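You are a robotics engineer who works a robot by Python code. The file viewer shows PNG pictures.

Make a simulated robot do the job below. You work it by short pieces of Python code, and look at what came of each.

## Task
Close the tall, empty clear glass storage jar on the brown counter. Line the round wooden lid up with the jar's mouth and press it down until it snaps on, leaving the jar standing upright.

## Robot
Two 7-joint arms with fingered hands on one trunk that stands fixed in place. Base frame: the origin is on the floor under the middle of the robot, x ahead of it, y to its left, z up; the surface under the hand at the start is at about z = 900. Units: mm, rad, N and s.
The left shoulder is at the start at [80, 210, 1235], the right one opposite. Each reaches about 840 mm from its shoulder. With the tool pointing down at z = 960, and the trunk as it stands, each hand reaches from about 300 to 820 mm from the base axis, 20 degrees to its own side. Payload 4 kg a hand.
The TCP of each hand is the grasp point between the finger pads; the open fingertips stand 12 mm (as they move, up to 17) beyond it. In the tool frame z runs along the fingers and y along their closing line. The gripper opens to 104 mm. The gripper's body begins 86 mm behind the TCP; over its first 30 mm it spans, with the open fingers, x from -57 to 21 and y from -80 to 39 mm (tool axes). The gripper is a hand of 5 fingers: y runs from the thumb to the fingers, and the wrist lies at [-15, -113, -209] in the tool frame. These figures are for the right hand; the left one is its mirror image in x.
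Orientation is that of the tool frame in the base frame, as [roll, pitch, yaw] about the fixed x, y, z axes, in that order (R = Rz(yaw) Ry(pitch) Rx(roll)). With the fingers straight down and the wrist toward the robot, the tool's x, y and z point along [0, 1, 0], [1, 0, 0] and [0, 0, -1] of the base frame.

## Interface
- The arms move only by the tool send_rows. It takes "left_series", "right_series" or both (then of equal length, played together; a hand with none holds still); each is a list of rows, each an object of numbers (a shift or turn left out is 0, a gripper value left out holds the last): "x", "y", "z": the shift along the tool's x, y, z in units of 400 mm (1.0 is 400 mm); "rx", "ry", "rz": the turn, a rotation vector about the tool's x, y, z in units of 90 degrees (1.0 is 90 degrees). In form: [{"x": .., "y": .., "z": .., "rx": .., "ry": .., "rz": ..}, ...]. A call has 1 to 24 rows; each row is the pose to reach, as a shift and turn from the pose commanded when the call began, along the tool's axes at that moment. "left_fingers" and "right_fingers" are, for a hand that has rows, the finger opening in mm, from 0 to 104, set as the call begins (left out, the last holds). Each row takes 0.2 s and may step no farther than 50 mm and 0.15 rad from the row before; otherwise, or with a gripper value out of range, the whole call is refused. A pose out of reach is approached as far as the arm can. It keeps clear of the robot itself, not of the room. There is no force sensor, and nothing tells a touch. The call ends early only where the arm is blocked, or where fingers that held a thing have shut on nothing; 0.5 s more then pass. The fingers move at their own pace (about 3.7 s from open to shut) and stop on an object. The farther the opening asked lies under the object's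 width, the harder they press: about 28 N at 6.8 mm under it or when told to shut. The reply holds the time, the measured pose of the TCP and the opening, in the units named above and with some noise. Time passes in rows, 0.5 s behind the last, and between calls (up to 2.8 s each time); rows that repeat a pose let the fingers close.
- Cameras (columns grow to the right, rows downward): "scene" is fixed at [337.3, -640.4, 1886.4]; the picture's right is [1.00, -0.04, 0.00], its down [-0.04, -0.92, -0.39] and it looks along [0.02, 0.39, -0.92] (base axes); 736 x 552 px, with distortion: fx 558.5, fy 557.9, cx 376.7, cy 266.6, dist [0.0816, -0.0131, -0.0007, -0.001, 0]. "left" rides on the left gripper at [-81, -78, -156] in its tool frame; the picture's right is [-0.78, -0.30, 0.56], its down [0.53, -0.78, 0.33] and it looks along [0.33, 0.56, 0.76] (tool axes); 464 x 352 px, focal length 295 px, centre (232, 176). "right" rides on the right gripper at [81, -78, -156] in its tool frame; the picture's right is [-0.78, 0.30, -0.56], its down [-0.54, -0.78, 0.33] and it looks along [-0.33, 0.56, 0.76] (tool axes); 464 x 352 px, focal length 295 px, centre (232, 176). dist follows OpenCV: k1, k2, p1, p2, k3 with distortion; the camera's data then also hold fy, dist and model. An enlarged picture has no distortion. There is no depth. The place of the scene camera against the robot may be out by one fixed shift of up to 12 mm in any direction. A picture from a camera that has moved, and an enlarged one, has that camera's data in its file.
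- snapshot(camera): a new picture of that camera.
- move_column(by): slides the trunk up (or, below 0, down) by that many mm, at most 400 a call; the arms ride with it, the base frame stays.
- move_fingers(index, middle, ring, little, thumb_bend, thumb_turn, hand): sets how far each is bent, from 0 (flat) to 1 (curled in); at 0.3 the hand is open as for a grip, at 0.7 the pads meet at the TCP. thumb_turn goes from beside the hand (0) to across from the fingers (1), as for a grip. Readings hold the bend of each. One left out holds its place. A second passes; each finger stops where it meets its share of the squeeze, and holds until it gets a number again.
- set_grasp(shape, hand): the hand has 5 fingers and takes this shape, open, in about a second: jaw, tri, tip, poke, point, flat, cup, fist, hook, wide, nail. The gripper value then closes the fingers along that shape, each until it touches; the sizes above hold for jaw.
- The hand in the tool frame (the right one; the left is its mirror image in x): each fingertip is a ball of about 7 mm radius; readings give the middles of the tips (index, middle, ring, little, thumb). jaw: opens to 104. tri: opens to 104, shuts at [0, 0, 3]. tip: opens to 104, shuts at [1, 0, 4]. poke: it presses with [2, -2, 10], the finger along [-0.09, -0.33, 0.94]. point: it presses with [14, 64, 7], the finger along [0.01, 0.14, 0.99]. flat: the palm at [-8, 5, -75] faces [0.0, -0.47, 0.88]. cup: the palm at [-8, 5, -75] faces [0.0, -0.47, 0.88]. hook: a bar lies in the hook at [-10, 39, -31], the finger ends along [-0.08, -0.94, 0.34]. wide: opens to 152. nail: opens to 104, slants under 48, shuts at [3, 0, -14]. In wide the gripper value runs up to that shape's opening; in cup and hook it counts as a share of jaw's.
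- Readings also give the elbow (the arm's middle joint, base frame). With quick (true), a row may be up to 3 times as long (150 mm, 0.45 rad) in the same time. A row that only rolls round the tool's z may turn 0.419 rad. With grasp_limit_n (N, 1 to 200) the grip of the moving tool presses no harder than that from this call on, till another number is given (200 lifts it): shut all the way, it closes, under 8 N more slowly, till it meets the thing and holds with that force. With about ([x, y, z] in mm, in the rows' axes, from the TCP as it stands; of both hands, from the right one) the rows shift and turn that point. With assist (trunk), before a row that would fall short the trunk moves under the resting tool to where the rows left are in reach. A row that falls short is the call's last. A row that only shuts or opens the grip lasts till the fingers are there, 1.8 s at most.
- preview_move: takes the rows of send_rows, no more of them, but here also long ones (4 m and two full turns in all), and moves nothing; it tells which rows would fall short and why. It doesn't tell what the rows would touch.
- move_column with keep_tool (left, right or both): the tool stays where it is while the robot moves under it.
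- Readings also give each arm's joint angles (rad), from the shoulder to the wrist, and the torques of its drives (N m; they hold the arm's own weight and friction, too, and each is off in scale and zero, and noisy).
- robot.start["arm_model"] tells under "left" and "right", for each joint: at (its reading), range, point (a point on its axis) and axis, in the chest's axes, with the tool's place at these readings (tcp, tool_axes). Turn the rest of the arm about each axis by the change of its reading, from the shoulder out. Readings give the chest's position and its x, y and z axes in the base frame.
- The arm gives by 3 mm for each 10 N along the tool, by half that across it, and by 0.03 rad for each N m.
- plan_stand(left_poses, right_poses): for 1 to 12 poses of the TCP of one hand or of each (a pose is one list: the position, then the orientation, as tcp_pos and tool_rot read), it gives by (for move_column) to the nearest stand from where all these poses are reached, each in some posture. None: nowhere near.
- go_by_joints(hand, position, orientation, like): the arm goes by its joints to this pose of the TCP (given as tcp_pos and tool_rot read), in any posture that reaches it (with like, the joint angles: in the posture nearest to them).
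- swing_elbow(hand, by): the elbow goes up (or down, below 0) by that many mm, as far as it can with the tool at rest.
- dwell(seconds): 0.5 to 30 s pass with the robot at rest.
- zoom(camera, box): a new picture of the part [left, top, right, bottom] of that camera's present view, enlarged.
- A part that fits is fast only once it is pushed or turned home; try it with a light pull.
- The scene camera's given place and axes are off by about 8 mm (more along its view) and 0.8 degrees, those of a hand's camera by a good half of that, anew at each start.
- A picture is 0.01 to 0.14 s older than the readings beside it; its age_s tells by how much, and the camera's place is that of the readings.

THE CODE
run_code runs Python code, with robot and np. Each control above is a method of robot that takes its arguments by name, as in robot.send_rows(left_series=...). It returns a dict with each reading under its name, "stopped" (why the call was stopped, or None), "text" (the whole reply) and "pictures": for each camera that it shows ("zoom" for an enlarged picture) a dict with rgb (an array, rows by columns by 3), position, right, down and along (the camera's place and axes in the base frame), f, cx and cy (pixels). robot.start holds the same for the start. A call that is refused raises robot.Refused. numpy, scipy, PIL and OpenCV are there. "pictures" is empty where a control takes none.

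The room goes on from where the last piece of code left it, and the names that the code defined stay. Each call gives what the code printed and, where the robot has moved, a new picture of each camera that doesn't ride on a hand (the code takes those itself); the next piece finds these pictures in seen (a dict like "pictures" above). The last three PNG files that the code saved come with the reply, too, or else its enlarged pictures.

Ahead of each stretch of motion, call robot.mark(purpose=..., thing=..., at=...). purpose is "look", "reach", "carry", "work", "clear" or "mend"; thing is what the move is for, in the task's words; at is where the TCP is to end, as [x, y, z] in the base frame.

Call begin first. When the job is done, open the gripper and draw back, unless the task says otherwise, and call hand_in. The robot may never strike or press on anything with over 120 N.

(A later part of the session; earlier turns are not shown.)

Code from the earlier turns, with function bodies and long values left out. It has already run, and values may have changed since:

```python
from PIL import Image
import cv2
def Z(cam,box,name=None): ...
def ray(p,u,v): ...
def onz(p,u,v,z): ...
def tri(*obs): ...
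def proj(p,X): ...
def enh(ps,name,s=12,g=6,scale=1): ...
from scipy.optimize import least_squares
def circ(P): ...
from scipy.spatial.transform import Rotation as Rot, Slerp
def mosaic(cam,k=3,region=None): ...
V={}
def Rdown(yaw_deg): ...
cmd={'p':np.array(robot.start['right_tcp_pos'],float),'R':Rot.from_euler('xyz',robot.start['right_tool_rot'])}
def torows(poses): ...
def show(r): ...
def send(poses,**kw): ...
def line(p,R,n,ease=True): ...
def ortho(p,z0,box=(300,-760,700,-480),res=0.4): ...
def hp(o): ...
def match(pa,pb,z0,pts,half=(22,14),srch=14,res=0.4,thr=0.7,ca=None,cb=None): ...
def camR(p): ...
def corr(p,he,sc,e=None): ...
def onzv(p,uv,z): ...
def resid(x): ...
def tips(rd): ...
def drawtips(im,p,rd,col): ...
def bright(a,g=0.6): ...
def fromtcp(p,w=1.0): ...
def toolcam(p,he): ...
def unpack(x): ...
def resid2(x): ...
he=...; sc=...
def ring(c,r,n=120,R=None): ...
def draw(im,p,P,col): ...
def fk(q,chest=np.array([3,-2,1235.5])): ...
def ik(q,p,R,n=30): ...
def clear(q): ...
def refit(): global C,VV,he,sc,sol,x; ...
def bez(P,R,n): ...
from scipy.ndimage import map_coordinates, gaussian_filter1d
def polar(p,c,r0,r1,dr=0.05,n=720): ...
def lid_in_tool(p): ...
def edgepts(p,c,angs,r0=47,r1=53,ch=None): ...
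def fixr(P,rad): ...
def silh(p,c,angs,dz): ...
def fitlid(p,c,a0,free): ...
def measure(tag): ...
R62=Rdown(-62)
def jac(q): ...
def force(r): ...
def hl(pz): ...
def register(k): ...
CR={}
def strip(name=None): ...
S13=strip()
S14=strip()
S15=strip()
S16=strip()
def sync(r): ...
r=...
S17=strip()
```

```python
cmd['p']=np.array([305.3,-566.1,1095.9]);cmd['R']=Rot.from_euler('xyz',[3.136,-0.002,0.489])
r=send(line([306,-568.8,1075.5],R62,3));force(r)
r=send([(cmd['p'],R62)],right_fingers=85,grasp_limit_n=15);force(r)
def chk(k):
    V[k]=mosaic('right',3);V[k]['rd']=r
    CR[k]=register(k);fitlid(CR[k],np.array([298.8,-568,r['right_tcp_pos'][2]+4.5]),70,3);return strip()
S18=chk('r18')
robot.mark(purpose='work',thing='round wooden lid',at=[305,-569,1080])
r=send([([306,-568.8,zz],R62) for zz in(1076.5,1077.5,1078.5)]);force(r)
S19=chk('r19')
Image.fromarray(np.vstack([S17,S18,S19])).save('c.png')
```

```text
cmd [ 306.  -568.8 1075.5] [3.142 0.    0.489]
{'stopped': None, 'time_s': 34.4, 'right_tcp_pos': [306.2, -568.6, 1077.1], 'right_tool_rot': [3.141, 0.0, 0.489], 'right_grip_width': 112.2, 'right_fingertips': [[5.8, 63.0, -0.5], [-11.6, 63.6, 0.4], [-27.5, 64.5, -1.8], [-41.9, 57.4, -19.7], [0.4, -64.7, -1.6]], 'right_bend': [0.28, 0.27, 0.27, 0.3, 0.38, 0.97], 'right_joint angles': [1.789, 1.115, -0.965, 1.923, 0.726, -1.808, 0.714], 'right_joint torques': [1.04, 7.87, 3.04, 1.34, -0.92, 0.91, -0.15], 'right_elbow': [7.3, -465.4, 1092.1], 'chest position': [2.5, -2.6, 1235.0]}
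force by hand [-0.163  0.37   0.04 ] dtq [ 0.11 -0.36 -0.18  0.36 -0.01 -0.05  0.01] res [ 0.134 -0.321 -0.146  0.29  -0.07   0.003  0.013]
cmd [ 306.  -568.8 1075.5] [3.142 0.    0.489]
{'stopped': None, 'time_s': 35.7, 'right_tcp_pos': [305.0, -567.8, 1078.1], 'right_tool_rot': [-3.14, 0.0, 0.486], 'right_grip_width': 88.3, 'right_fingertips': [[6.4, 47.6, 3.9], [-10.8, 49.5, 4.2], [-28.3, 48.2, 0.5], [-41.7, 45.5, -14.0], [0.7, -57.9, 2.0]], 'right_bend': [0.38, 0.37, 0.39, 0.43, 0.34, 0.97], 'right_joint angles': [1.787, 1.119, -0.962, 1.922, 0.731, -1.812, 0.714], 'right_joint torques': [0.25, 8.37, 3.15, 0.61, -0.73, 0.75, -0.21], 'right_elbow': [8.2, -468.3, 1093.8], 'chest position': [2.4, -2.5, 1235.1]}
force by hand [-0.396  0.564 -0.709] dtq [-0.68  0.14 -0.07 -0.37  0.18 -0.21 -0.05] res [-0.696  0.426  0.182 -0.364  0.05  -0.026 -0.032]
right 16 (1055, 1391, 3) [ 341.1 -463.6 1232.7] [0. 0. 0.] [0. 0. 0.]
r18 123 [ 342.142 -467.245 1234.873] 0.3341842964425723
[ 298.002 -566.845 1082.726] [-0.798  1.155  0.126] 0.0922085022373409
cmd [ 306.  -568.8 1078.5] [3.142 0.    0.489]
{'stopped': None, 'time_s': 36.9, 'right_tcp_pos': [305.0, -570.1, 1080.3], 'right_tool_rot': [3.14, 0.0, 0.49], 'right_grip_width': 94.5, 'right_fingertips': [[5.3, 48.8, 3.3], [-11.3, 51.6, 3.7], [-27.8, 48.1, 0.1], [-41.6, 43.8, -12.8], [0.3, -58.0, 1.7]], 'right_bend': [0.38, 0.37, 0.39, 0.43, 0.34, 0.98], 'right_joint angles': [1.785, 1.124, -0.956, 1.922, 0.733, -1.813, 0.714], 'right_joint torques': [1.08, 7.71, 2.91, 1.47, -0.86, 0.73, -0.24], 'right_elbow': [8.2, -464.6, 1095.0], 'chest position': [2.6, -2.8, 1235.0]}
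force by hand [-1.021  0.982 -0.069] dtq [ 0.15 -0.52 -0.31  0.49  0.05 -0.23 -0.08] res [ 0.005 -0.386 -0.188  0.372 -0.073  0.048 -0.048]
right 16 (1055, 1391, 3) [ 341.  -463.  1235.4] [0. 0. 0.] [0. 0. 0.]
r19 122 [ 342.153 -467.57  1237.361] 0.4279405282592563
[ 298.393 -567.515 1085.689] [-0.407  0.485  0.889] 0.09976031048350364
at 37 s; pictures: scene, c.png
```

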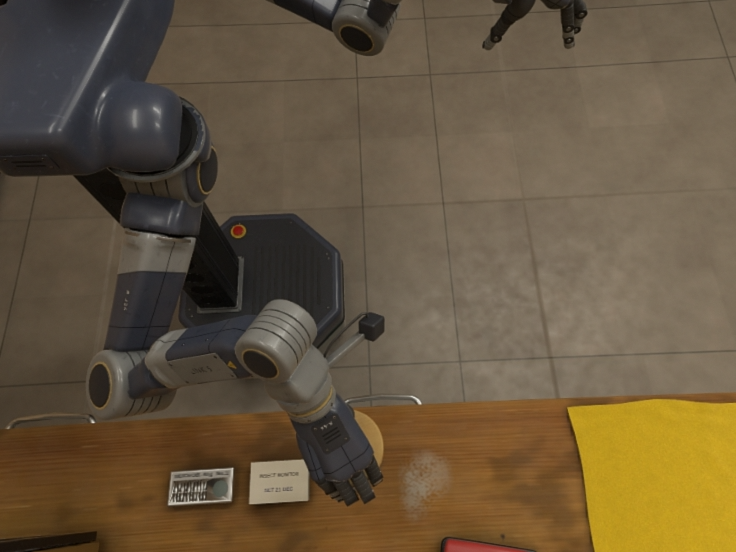

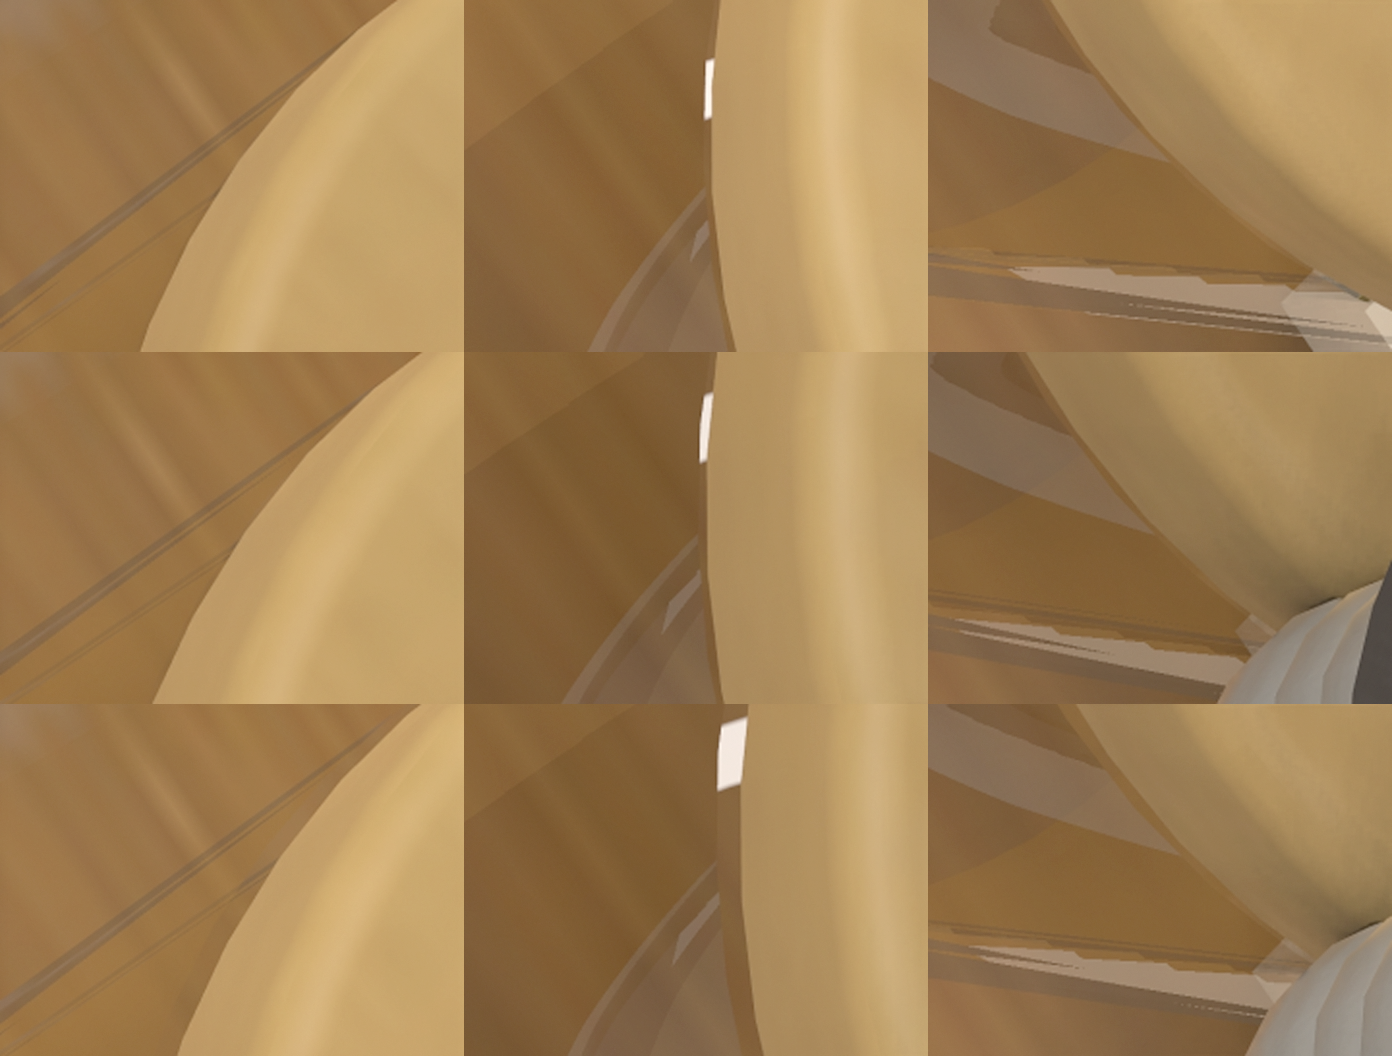

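```python
robot.mark(purpose='work',thing='round wooden lid',at=[305,-569,1077])
r=send([([306,-568.6,zz],R62) for zz in(1084,1093,1104,1110,1104,1094,1088,1084,1080,1077,1074.5)]);force(r)
S20=chk('r20')
Image.fromarray(np.vstack([S18,S13,S20])).save('c.png')
Image.fromarray(V['r20']['rgb'][440:1055,230:960]).resize((1095,922),Image.BICUBIC).save('a.png')
```

```text
cmd [ 306.  -568.6 1074.5] [3.142 0.    0.489]
{'stopped': None, 'time_s': 39.5, 'right_tcp_pos': [306.0, -570.0, 1078.4], 'right_tool_rot': [3.138, 0.0, 0.49], 'right_grip_width': 94.2, 'right_fingertips': [[5.3, 48.8, 3.3], [-11.2, 50.6, 3.9], [-27.7, 46.7, 1.1], [-41.6, 43.8, -12.8], [1.6, -57.6, 2.2]], 'right_bend': [0.38, 0.37, 0.4, 0.43, 0.3, 0.97], 'right_joint angles': [1.787, 1.119, -0.96, 1.918, 0.73, -1.806, 0.71], 'right_joint torques': [0.46, 7.24, 1.69, -0.21, -0.46, 0.2, -0.19], 'right_elbow': [5.9, -466.4, 1093.5], 'chest position': [1.6, -1.8, 1233.7]}
force by hand [-0.475  0.275 -5.933] dtq [-0.47 -0.99 -1.53 -1.19  0.45 -0.76 -0.03] res [-0.579  0.828  0.072 -0.423  0.044 -0.081  0.04 ]
right 16 (1055, 1391, 3) [ 340.1 -464.9 1232.5] [0. 0. 0.] [0. 0. 0.]
r20 123 [ 342.005 -467.893 1235.35 ] 0.42545243217958273
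[ 298.407 -567.121 1084.844] [-0.393  0.879  1.944] 0.1128180227776383
at 39 s; pictures: scene, c.png, a.png
```

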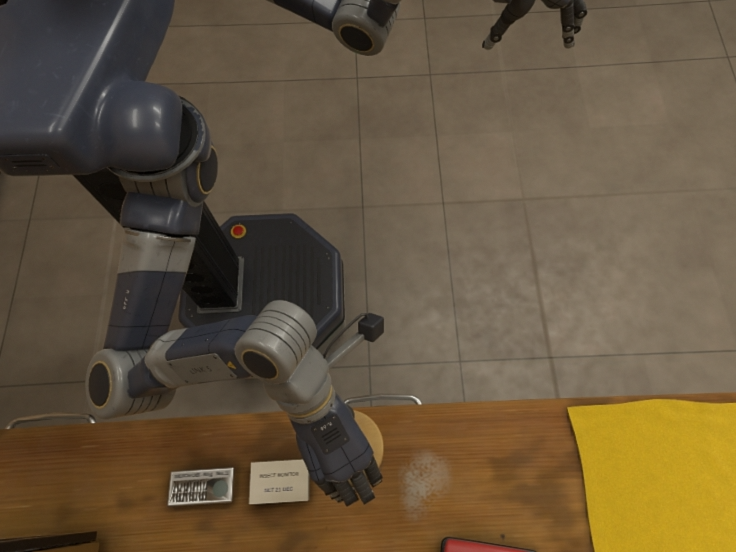

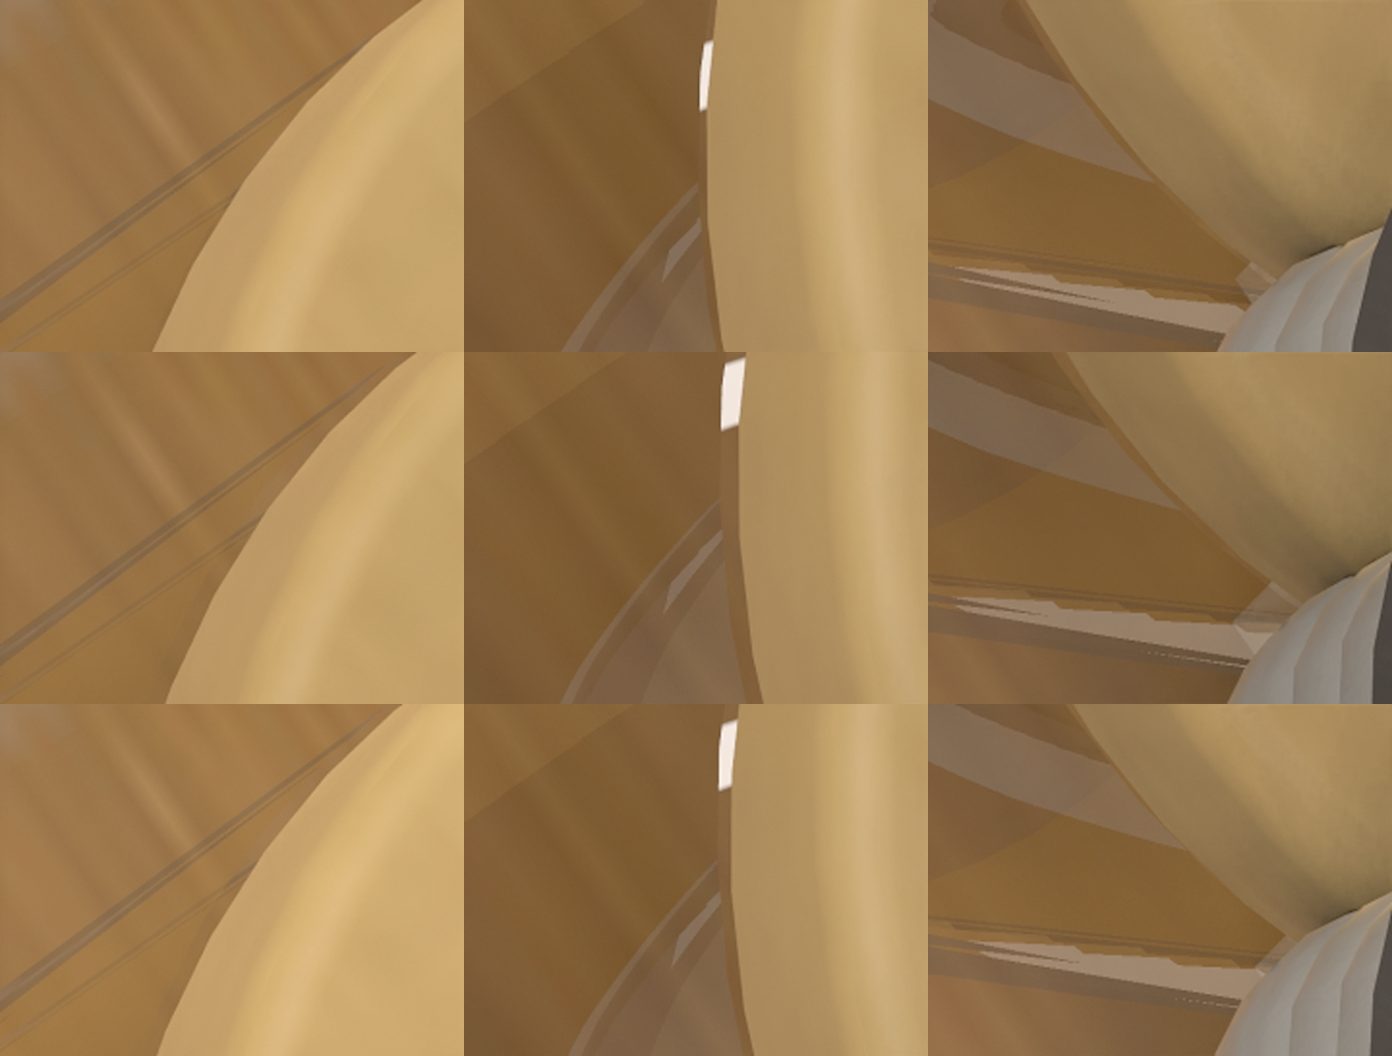

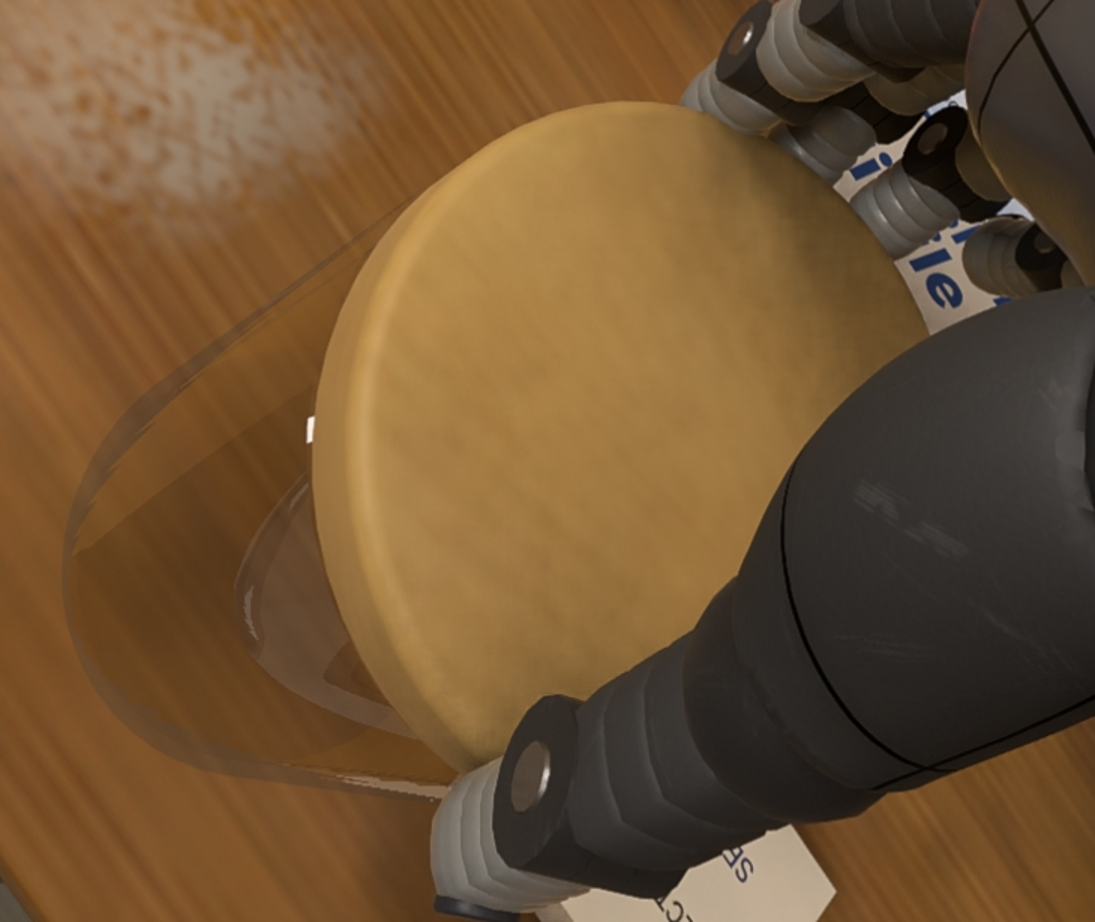

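```python
robot.mark(purpose='work',thing='round wooden lid',at=[302,-568,1092])
r=send([([306,-568.4,zz],R62) for zz in(1075,1075.5,1076,1080,1090)]+[([302.5,-567,1099],R62)],right_fingers=112)
r=send([([302.5,-567,zz],R62) for zz in np.linspace(1098,1094,8)],right_fingers=55,grasp_limit_n=200);force(r)
def chk(k):
    V[k]=mosaic('right',3);V[k]['rd']=r
    CR[k]=register(k);fitlid(CR[k],np.array([298.8,-568,1081]),70,3);return strip()
S21=chk('r21')
Image.fromarray(np.vstack([S14,S17,S21])).save('c.png')
V['s21']=mosaic('scene',6,(290,400,420,530))
```

```text
cmd [ 302.5 -567.  1099. ] [3.142 0.    0.489]
{'stopped': None, 'time_s': 42.0, 'right_tcp_pos': [301.1, -568.4, 1099.6], 'right_tool_rot': [3.14, 0.0, 0.49], 'right_grip_width': 112.8, 'right_fingertips': [[6.1, 62.9, -1.1], [-11.8, 63.5, 1.8], [-28.3, 63.1, -0.7], [-42.0, 58.0, -20.2], [-0.1, -63.0, -1.1]], 'right_bend': [0.29, 0.28, 0.28, 0.28, 0.38, 0.97], 'right_joint angles': [1.77, 1.171, -0.904, 1.915, 0.775, -1.861, 0.71], 'right_joint torques': [0.84, 7.74, 3.17, 0.46, -0.88, 0.99, -0.25], 'right_elbow': [10.8, -472.7, 1106.4], 'chest position': [2.1, -3.0, 1234.6]}
cmd [ 302.5 -567.  1094. ] [3.142 0.    0.489]
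{'stopped': None, 'time_s': 44.9, 'right_tcp_pos': [301.0, -568.4, 1094.9], 'right_tool_rot': [3.14, 0.0, 0.49], 'right_grip_width': 54.7, 'right_fingertips': [[5.8, 34.6, 4.4], [-11.2, 35.7, 3.3], [-26.7, 34.4, 0.1], [-42.1, 36.5, -12.0], [0.5, -36.7, 2.8]], 'right_bend': [0.49, 0.49, 0.49, 0.49, 0.5, 1.0], 'right_joint angles': [1.773, 1.155, -0.915, 1.922, 0.763, -1.854, 0.712], 'right_joint torques': [0.88, 8.01, 3.17, 0.45, -0.87, 0.96, -0.23], 'right_elbow': [9.0, -472.3, 1100.8], 'chest position': [2.1, -3.1, 1234.6]}
force by hand [ 0.177 -0.661 -1.231] dtq [-0.05 -0.22 -0.05 -0.53  0.04  0.   -0.07] res [-0.132  0.069  0.201 -0.262  0.078  0.038 -0.061]
right 16 (1055, 1391, 3) [ 337.  -462.3 1249.7] [0. 0. 0.] [0. 0. 0.]
r21 121 [ 338.378 -465.399 1251.909] 0.4591072572488031
[ 298.679 -568.588 1082.464] [-0.121 -0.588  1.464] 0.03410686509123195
scene 4 (776, 782, 3) [ 337.3 -640.4 1886.4] [0. 0. 0.] [0. 0. 0.]
at 45 s; pictures: scene, c.png
```

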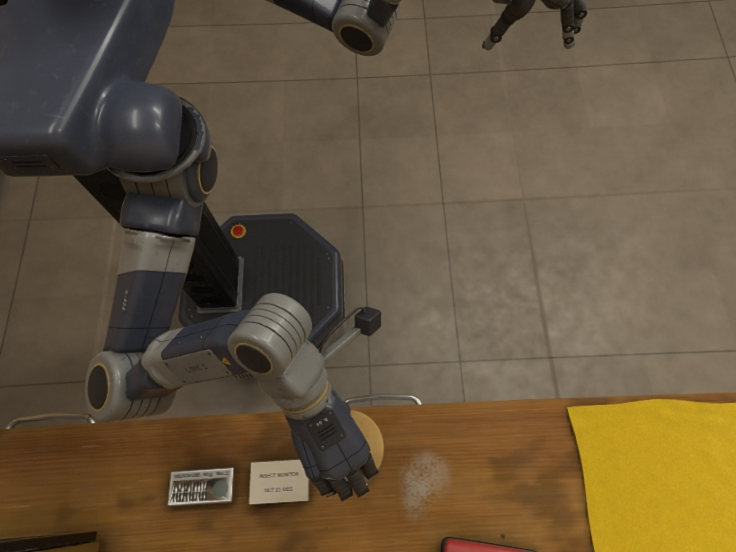

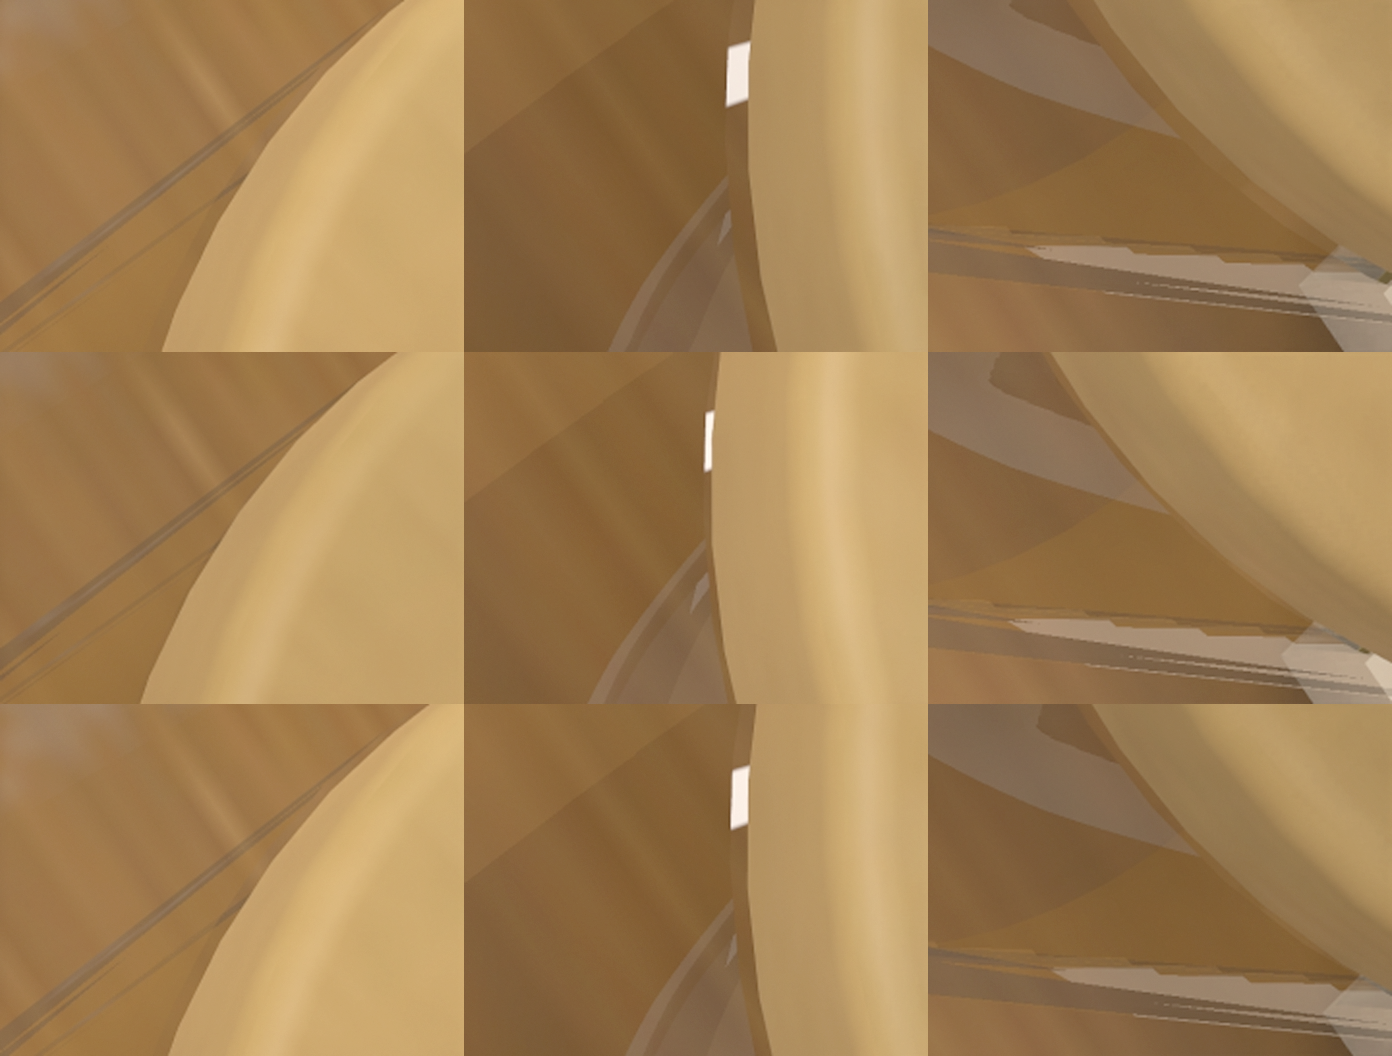

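```python
def sw(S):
    g=S[:,464:928,2].astype(float);m=g>200;rows=np.where(m.sum(1)>0)[0];j=int(rows.mean());row=g[j-8:j+9].mean(0);i=np.argmax(row)
    bg=(np.median(row[i-45:i-30])+np.median(row[i+30:i+45]))/2;return round(float(np.clip((row[i-28:i+28]-bg)/(row.max()-bg),0,1)[(row[i-28:i+28]-bg)/(row.max()-bg)>0.2].sum()),1)
print([sw(s) for s in(S13,S14,S15,S16,S17,S18,S19,S20,S21)])
robot.mark(purpose='work',thing='round wooden lid',at=[302,-568,1090])
r=send([([302.5,-567,zz],R62) for zz in(1091,1087)]);force(r)
S22=chk('r22');print(sw(S22))
r=send([([302.5,-567,zz],R62) for zz in(1083,1079)]);force(r)
S23=chk('r23');print(sw(S23))
Image.fromarray(np.vstack([S21,S22,S23])).save('c.png')
```

```text
[19.6, 20.9, 4.9, 6.3, 6.3, 9.0, 24.2, 14.2, 15.7]
cmd [ 302.5 -567.  1087. ] [3.142 0.    0.489]
{'stopped': None, 'time_s': 45.6, 'right_tcp_pos': [301.4, -567.5, 1092.2], 'right_tool_rot': [3.138, -0.002, 0.49], 'right_grip_width': 55.1, 'right_fingertips': [[5.8, 34.6, 4.4], [-11.2, 33.7, 3.1], [-26.7, 34.4, 0.1], [-42.1, 36.5, -12.0], [0.5, -36.7, 2.8]], 'right_bend': [0.49, 0.49, 0.49, 0.49, 0.5, 1.0], 'right_joint angles': [1.778, 1.143, -0.92, 1.923, 0.756, -1.845, 0.707], 'right_joint torques': [0.89, 6.78, 1.86, -0.13, -0.38, 0.24, -0.3], 'right_elbow': [9.9, -466.0, 1098.2], 'chest position': [0.7, -0.7, 1234.9]}
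force by hand [-0.762  0.468 -5.908] dtq [-0.04 -1.45 -1.36 -1.11  0.53 -0.72 -0.14] res [-0.208  0.384  0.227 -0.433  0.114  0.029 -0.06 ]
right 16 (1055, 1391, 3) [ 335.9 -460.2 1246.9] [0. 0. 0.] [0. 0. 0.]
r22 121 [ 337.55  -464.771 1249.314] 0.4689533374897792
[ 298.723 -568.447 1082.671] [-0.077 -0.447  1.671] 0.058355732006546646
16.3
cmd [ 302.5 -567.  1079. ] [3.142 0.    0.489]
{'stopped': None, 'time_s': 46.4, 'right_tcp_pos': [301.6, -567.7, 1092.3], 'right_tool_rot': [3.138, -0.006, 0.486], 'right_grip_width': 55.8, 'right_fingertips': [[5.8, 34.6, 4.4], [-11.2, 34.4, 3.8], [-26.7, 34.4, 0.1], [-42.1, 36.5, -12.0], [0.5, -36.7, 2.8]], 'right_bend': [0.49, 0.49, 0.49, 0.49, 0.48, 1.0], 'right_joint angles': [1.773, 1.141, -0.918, 1.913, 0.752, -1.841, 0.705], 'right_joint torques': [0.47, 2.22, -2.64, -1.9, 0.66, -1.21, -0.51], 'right_elbow': [10.0, -468.1, 1099.1], 'chest position': [0.8, 1.1, 1234.8]}
force by hand [ -0.545   0.701 -21.84 ] dtq [-0.46 -6.01 -5.86 -2.88  1.57 -2.17 -0.35] res [-0.5    0.761 -0.064 -0.273  0.083  0.073 -0.131]
right 16 (1055, 1391, 3) [ 336.6 -462.6 1248.2] [0. 0. 0.] [0. 0. 0.]
r23 121 [ 337.434 -465.212 1249.585] 0.3488677923621708
[ 298.647 -568.301 1082.403] [-0.153 -0.301  1.403] 0.05170651845806873
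15.9
at 46 s; pictures: scene, c.png
```

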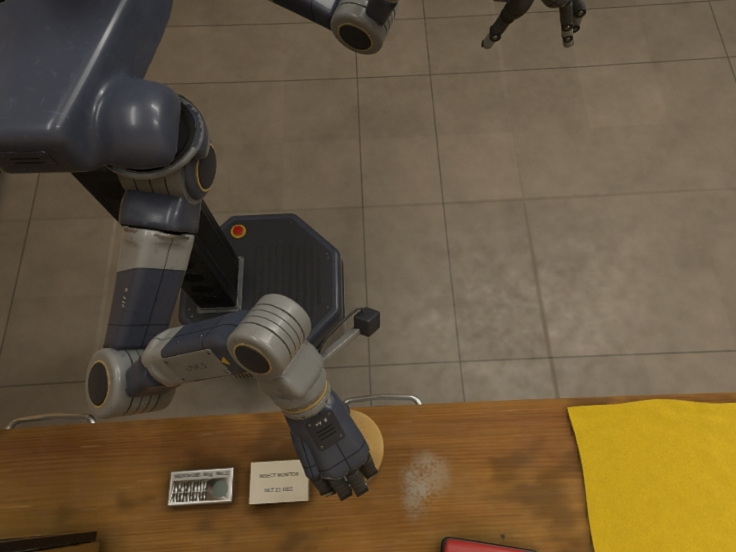

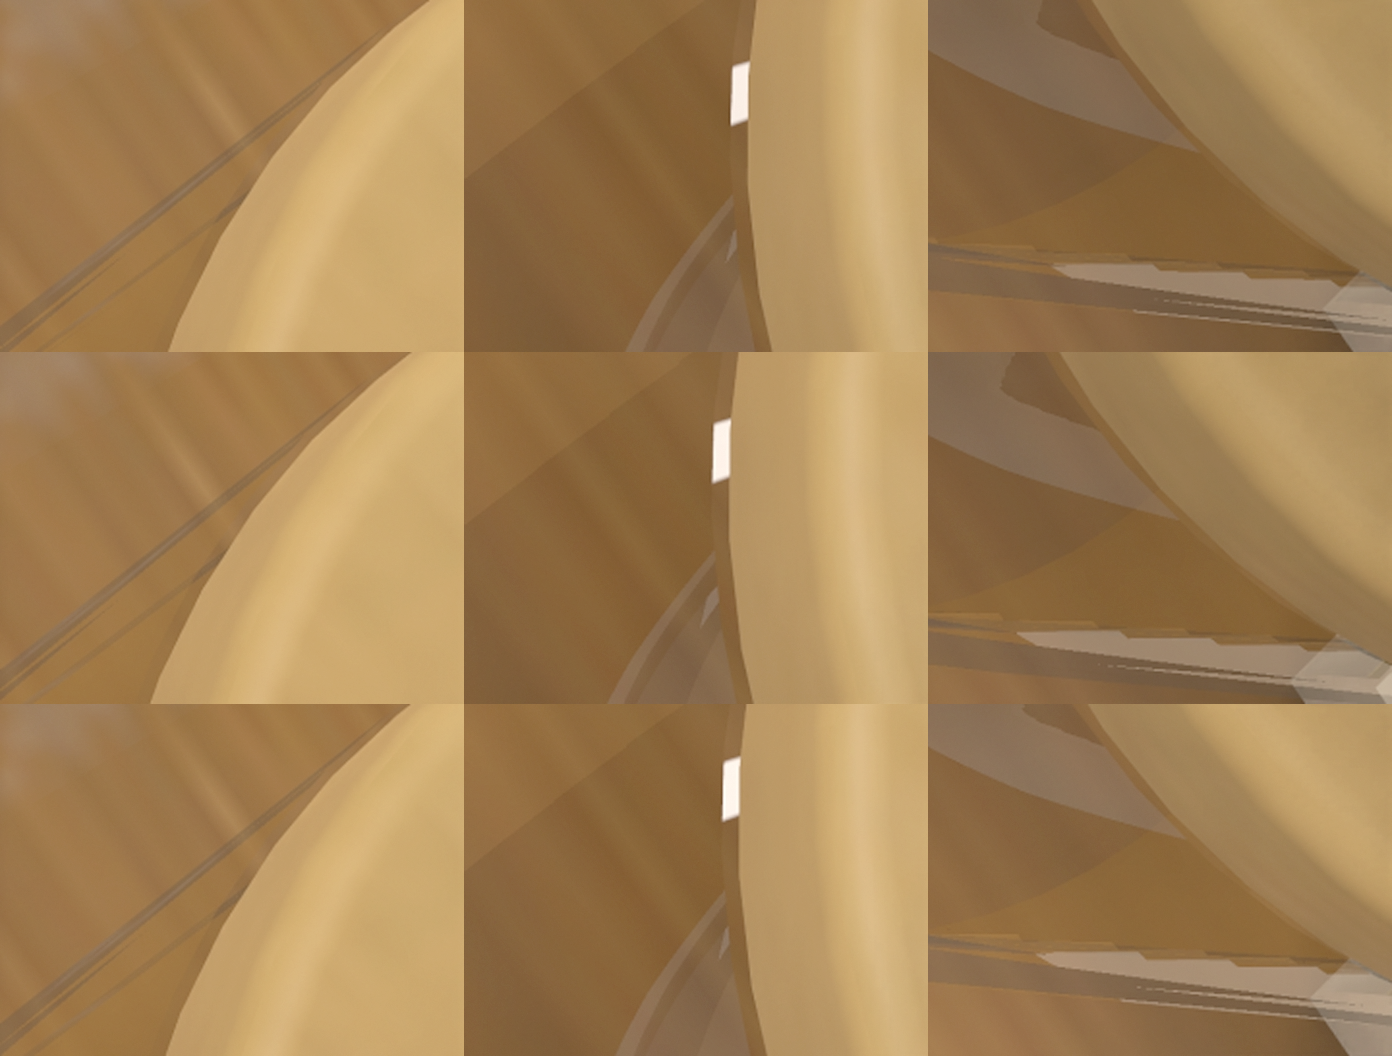

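```python
r=send([([302.5,-567,zz],R62) for zz in(1075,1071,1069)]);force(r)
S24=chk('r24');print(sw(S24))
Image.fromarray(np.vstack([S15,S23,S24])).save('c.png')
Image.fromarray(V['r24']['rgb'][440:1055,230:960]).resize((1095,922),Image.BICUBIC).save('a.png')
```

```text
cmd [ 302.5 -567.  1069. ] [3.142 0.    0.489]
{'stopped': None, 'time_s': 47.5, 'right_tcp_pos': [300.7, -566.3, 1092.6], 'right_tool_rot': [3.134, -0.006, 0.485], 'right_grip_width': 56.1, 'right_fingertips': [[6.4, 35.6, 3.3], [-11.5, 35.3, 2.9], [-26.7, 34.4, 0.1], [-42.1, 36.5, -12.0], [-0.6, -35.3, 3.3]], 'right_bend': [0.48, 0.48, 0.49, 0.49, 0.5, 1.0], 'right_joint angles': [1.785, 1.143, -0.934, 1.915, 0.757, -1.826, 0.712], 'right_joint torques': [0.79, -1.82, -6.57, -3.9, 2.16, -2.83, -0.68], 'right_elbow': [8.0, -467.0, 1100.8], 'chest position': [-0.3, 2.6, 1234.9]}
force by hand [ -1.225   2.708 -36.428] dtq [ -0.14 -10.05  -9.79  -4.88   3.07  -3.79  -0.52] res [ 0.019  1.345  0.189 -0.845  0.274  0.114 -0.15 ]
right 16 (1055, 1391, 3) [ 335.4 -460.1 1247.8] [0. 0. 0.] [0. 0. 0.]
r24 119 [ 336.239 -463.924 1249.379] 0.3425935976282801
[ 298.509 -568.247 1082.905] [-0.291 -0.247  1.905] 0.07365974576540424
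15.6
at 47 s; pictures: scene, c.png, a.png
```

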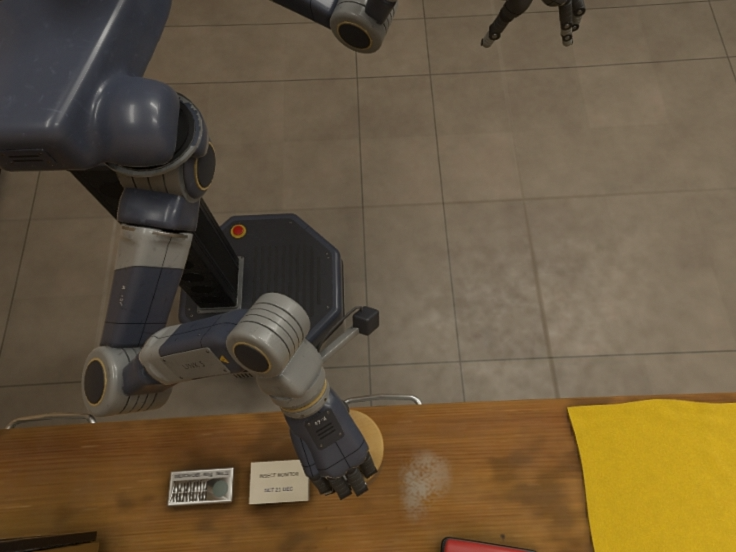

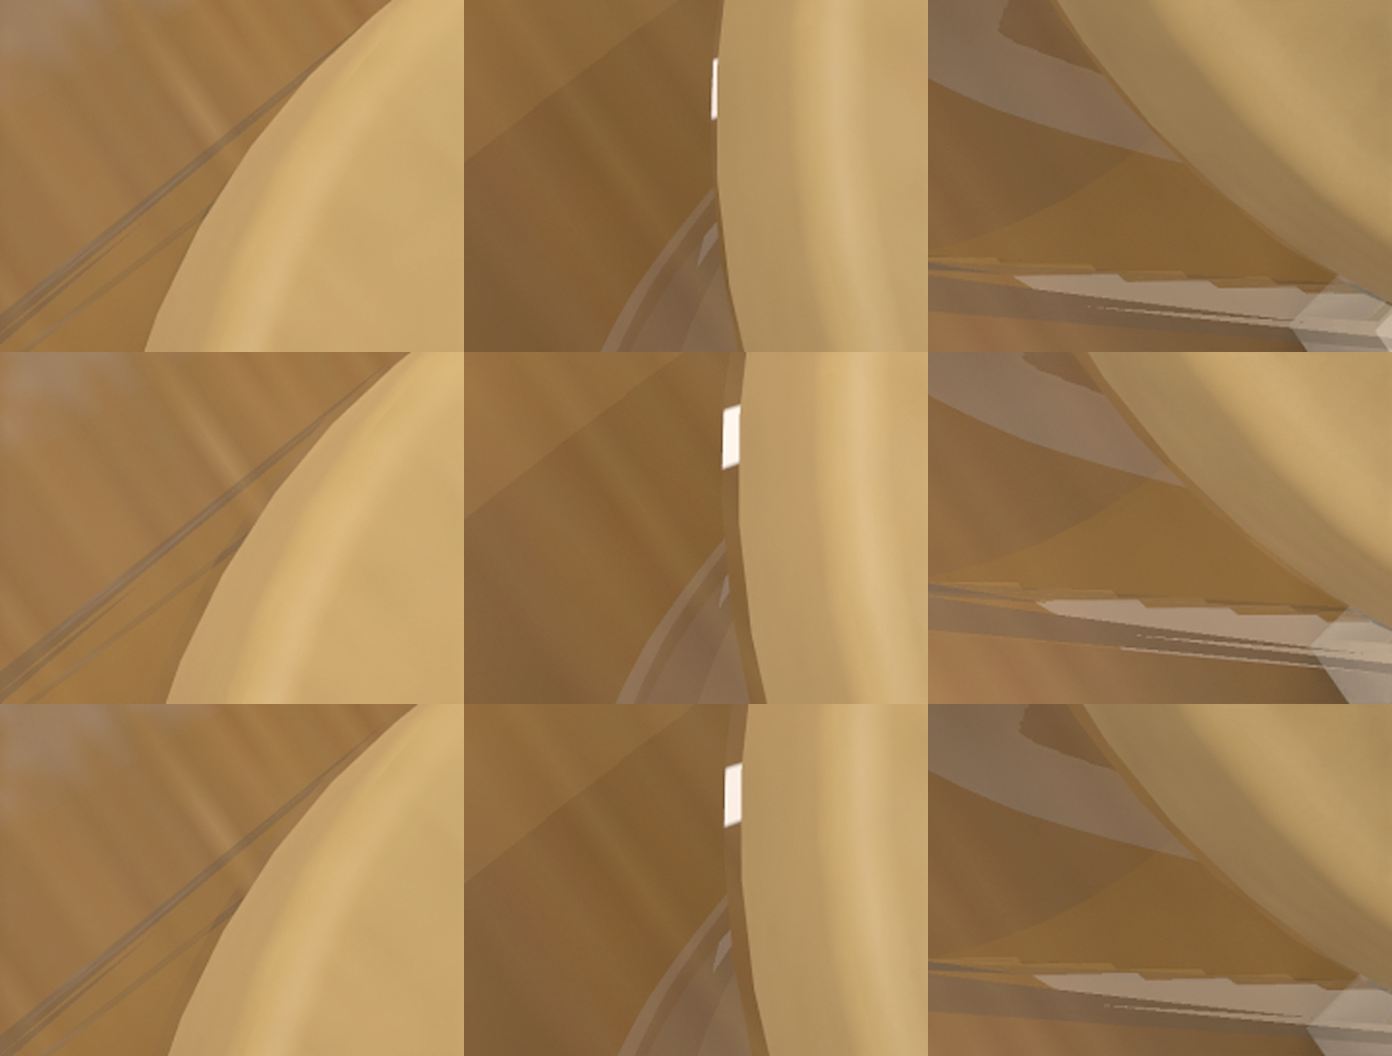

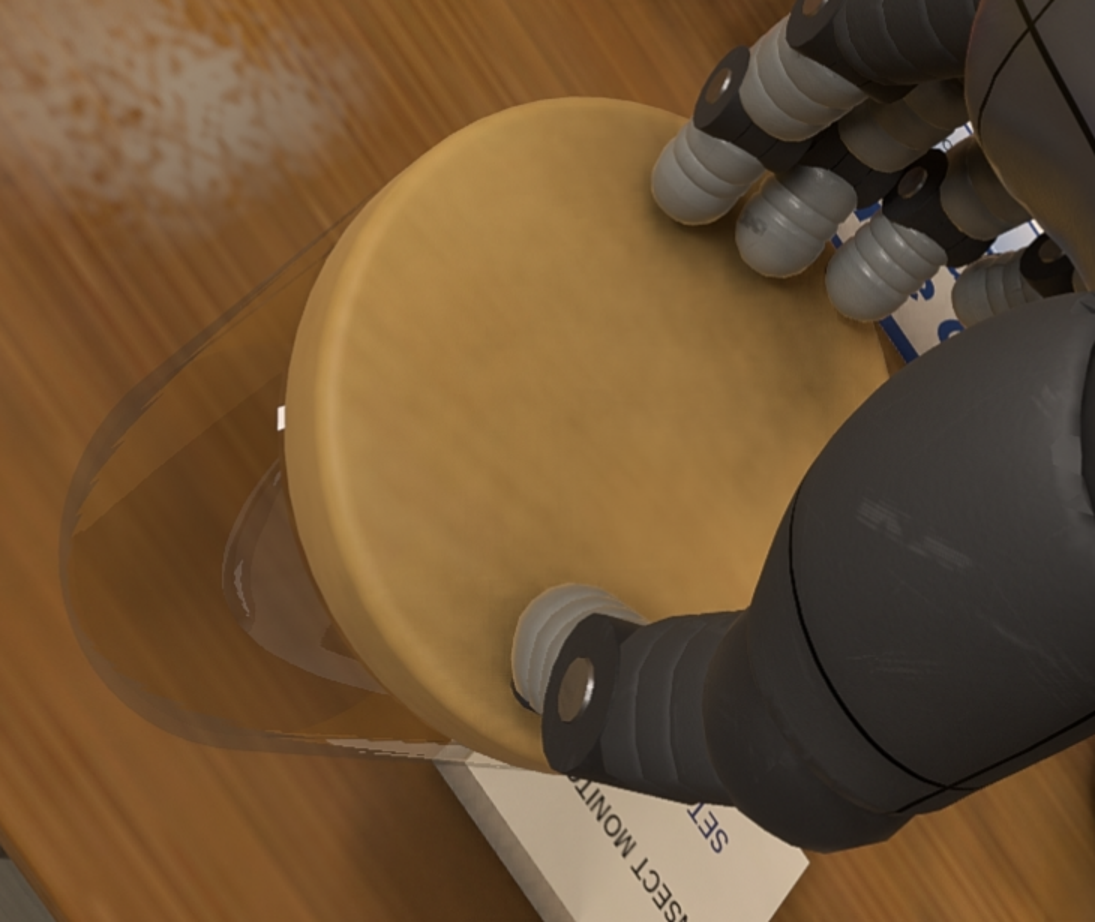

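```python
V['s24']=mosaic('scene',6,(290,400,420,530))
c0=np.array([298.6,-568.4,1081.5])
def profile(p,c,dz,angs,rng=2.5):
    P,th,rr=polar(p,c-[0,0,dz],49.8-rng,49.8+rng,dr=0.02);g=gaussian_filter1d(gaussian_filter1d(P,2,axis=1,mode='wrap'),6,axis=0,order=1);g=np.linalg.norm(g,axis=2)
    return np.array([rr[np.argmax(g[:,int(round(a*2))%720])]-49.8 for a in angs]),P
rows=[]
ks=['r11','r14','r15','r16','r17','r21','r23','r24']
for k in ks:
    _,Pa=profile(CR[k],c0,2,[0]);_,Pb=profile(CR[k],c0,14,[0]);_,Pc=profile(CR[k],c0,17.5,[0])
    im=np.hstack([np.roll(Pa,360,axis=1)[:,80:380],Pb[:,:300],Pc[:,:300]])[::2]
    im=cv2.resize(im,None,fx=1.5,fy=1);im=bright(im.clip(0,255),0.7);im[62,::6]=(255,0,0);cv2.putText(im,k,(5,20),0,0.7,(255,255,255),2);rows+=[im,np.zeros((3,im.shape[1],3),np.uint8)]
Image.fromarray(np.vstack(rows)).save('a.png')
def relpose(ka,kb):
    pts=[(c0[0]+i,c0[1]+j) for i in range(-36,37,4) for j in range(-36,37,4) if np.hypot(abs(i)+6,abs(j)+6)<44]
    out=[]
    def h2(p):
        g=cv2.cvtColor(ortho(p,c0[2],(c0[0]-60,c0[1]-60,c0[0]+60,c0[1]+60),0.2),cv2.COLOR_RGB2GRAY).astype(np.float32);return cv2.GaussianBlur(g,(0,0),1.5)-cv2.GaussianBlur(g,(0,0),6)
    A,B=h2(CR[ka]),h2(CR[kb])
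    for X,Y in pts:
        i=int(round((X-c0[0]+60)/0.2));j=int(round((c0[1]+60-Y)/0.2));a=A[j-30:j+31,i-30:i+31];b=B[j-45:j+46,i-45:i+46]
        if np.abs(a).max()>4 or np.abs(b[10:-10,10:-10]).max()>4:continue
        Cc=cv2.matchTemplate(b,a,cv2.TM_CCOEFF_NORMED);_,mx,_,(u,v)=cv2.minMaxLoc(Cc)
        if mx<0.75 or u in(0,30) or v in(0,30):continue
        du=0.5*(Cc[v,u-1]-Cc[v,u+1])/(Cc[v,u-1]-2*mx+Cc[v,u+1]);dv=0.5*(Cc[v-1,u]-Cc[v+1,u])/(Cc[v-1,u]-2*mx+Cc[v+1,u])
        out.append([X,Y,X+(u+du-15)*0.2,Y-(v+dv-15)*0.2])
    out=np.array(out);P=np.c_[out[:,:2],np.full(len(out),c0[2])]-c0;uv=proj(CR[kb],np.c_[out[:,2:],np.full(len(out),c0[2])])
    s=least_squares(lambda y:(proj(CR[kb],Rot.from_rotvec(y[3:]/1000).apply(P)+c0+y[:3])-uv).ravel(),np.zeros(6),loss='cauchy',f_scale=0.2)
    print(ka,kb,len(out),'shift',s.x[:3],'rot mrad',s.x[3:].round(1),np.median(np.abs(s.fun)).round(3))
for k in ['r8','r9','r10','r11','r13','r14','r15','r16','r18','r20','r21','r22','r23','r24']:relpose('r17',k)
for k in['s8','s9','s10','s11','s13','s14','s21','s24']:
    P=edgepts(corr(V[k],he,sc),[298.6,-569.5,1079.5],range(-22,72,2));print(k,fixr(P,50.3))
```

```text
scene 4 (776, 782, 3) [ 337.3 -640.4 1886.4] [0. 0. 0.] [0. 0. 0.]
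r17 r8 77 shift [-0.096  0.821  0.828] rot mrad [-12.4  -8.3 -25.7] 0.241
r17 r9 77 shift [-0.017  1.121  0.   ] rot mrad [ -8.4  -4.9 -23.9] 0.23
r17 r10 45 shift [ 0.081  0.802 -0.068] rot mrad [ -0.4  -7.  -16.7] 0.212
r17 r11 102 shift [-0.281  0.018 -0.461] rot mrad [-4.9 -3.2 -8.9] 0.227
r17 r13 76 shift [-0.231  0.397  1.096] rot mrad [ -7.  -16.2  -2.1] 0.258
r17 r14 60 shift [-0.026 -0.384  1.289] rot mrad [ 3.5 -3.2  3.2] 0.142
r17 r15 60 shift [0.24  0.175 0.219] rot mrad [-4.6  5.3 -0.3] 0.175
r17 r16 65 shift [ 0.277 -0.007  0.343] rot mrad [-1.3 -8.6  1.4] 0.224
r17 r18 88 shift [-0.646  1.345  0.509] rot mrad [-10.2  -6.9   0. ] 0.267
r17 r20 77 shift [-0.204  0.184  0.857] rot mrad [-22.3  -0.8  -8.8] 0.268
r17 r21 64 shift [0.045 0.118 1.483] rot mrad [ 2.7  2.  -5.9] 0.263
r17 r22 62 shift [0.234 0.46  1.921] rot mrad [ 8.6 -5.2 -2.4] 0.263
r17 r23 65 shift [-0.123 -0.119  0.484] rot mrad [-7.4  3.1 -5.3] 0.283
r17 r24 55 shift [-0.002  0.574  1.906] rot mrad [ 4.9 -2.7 -2.9] 0.221
s8 (array([ 298.609, -569.627]), np.float64(0.05803637929241052))
s9 (array([ 298.481, -569.38 ]), np.float64(0.05001428986853467))
s10 (array([ 298.515, -569.684]), np.float64(0.039139785992933614))
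s11 (array([ 298.259, -570.121]), np.float64(0.038926060035160824))
s13 (array([ 298.171, -570.375]), np.float64(0.05892384389298497))
s14 (array([ 298.481, -570.594]), np.float64(0.03632047495019134))
s21 (array([ 298.471, -570.163]), np.float64(0.04447620042285682))
s24 (array([ 298.375, -569.947]), np.float64(0.043312447817468444))
at 47 s; pictures: a.png
```

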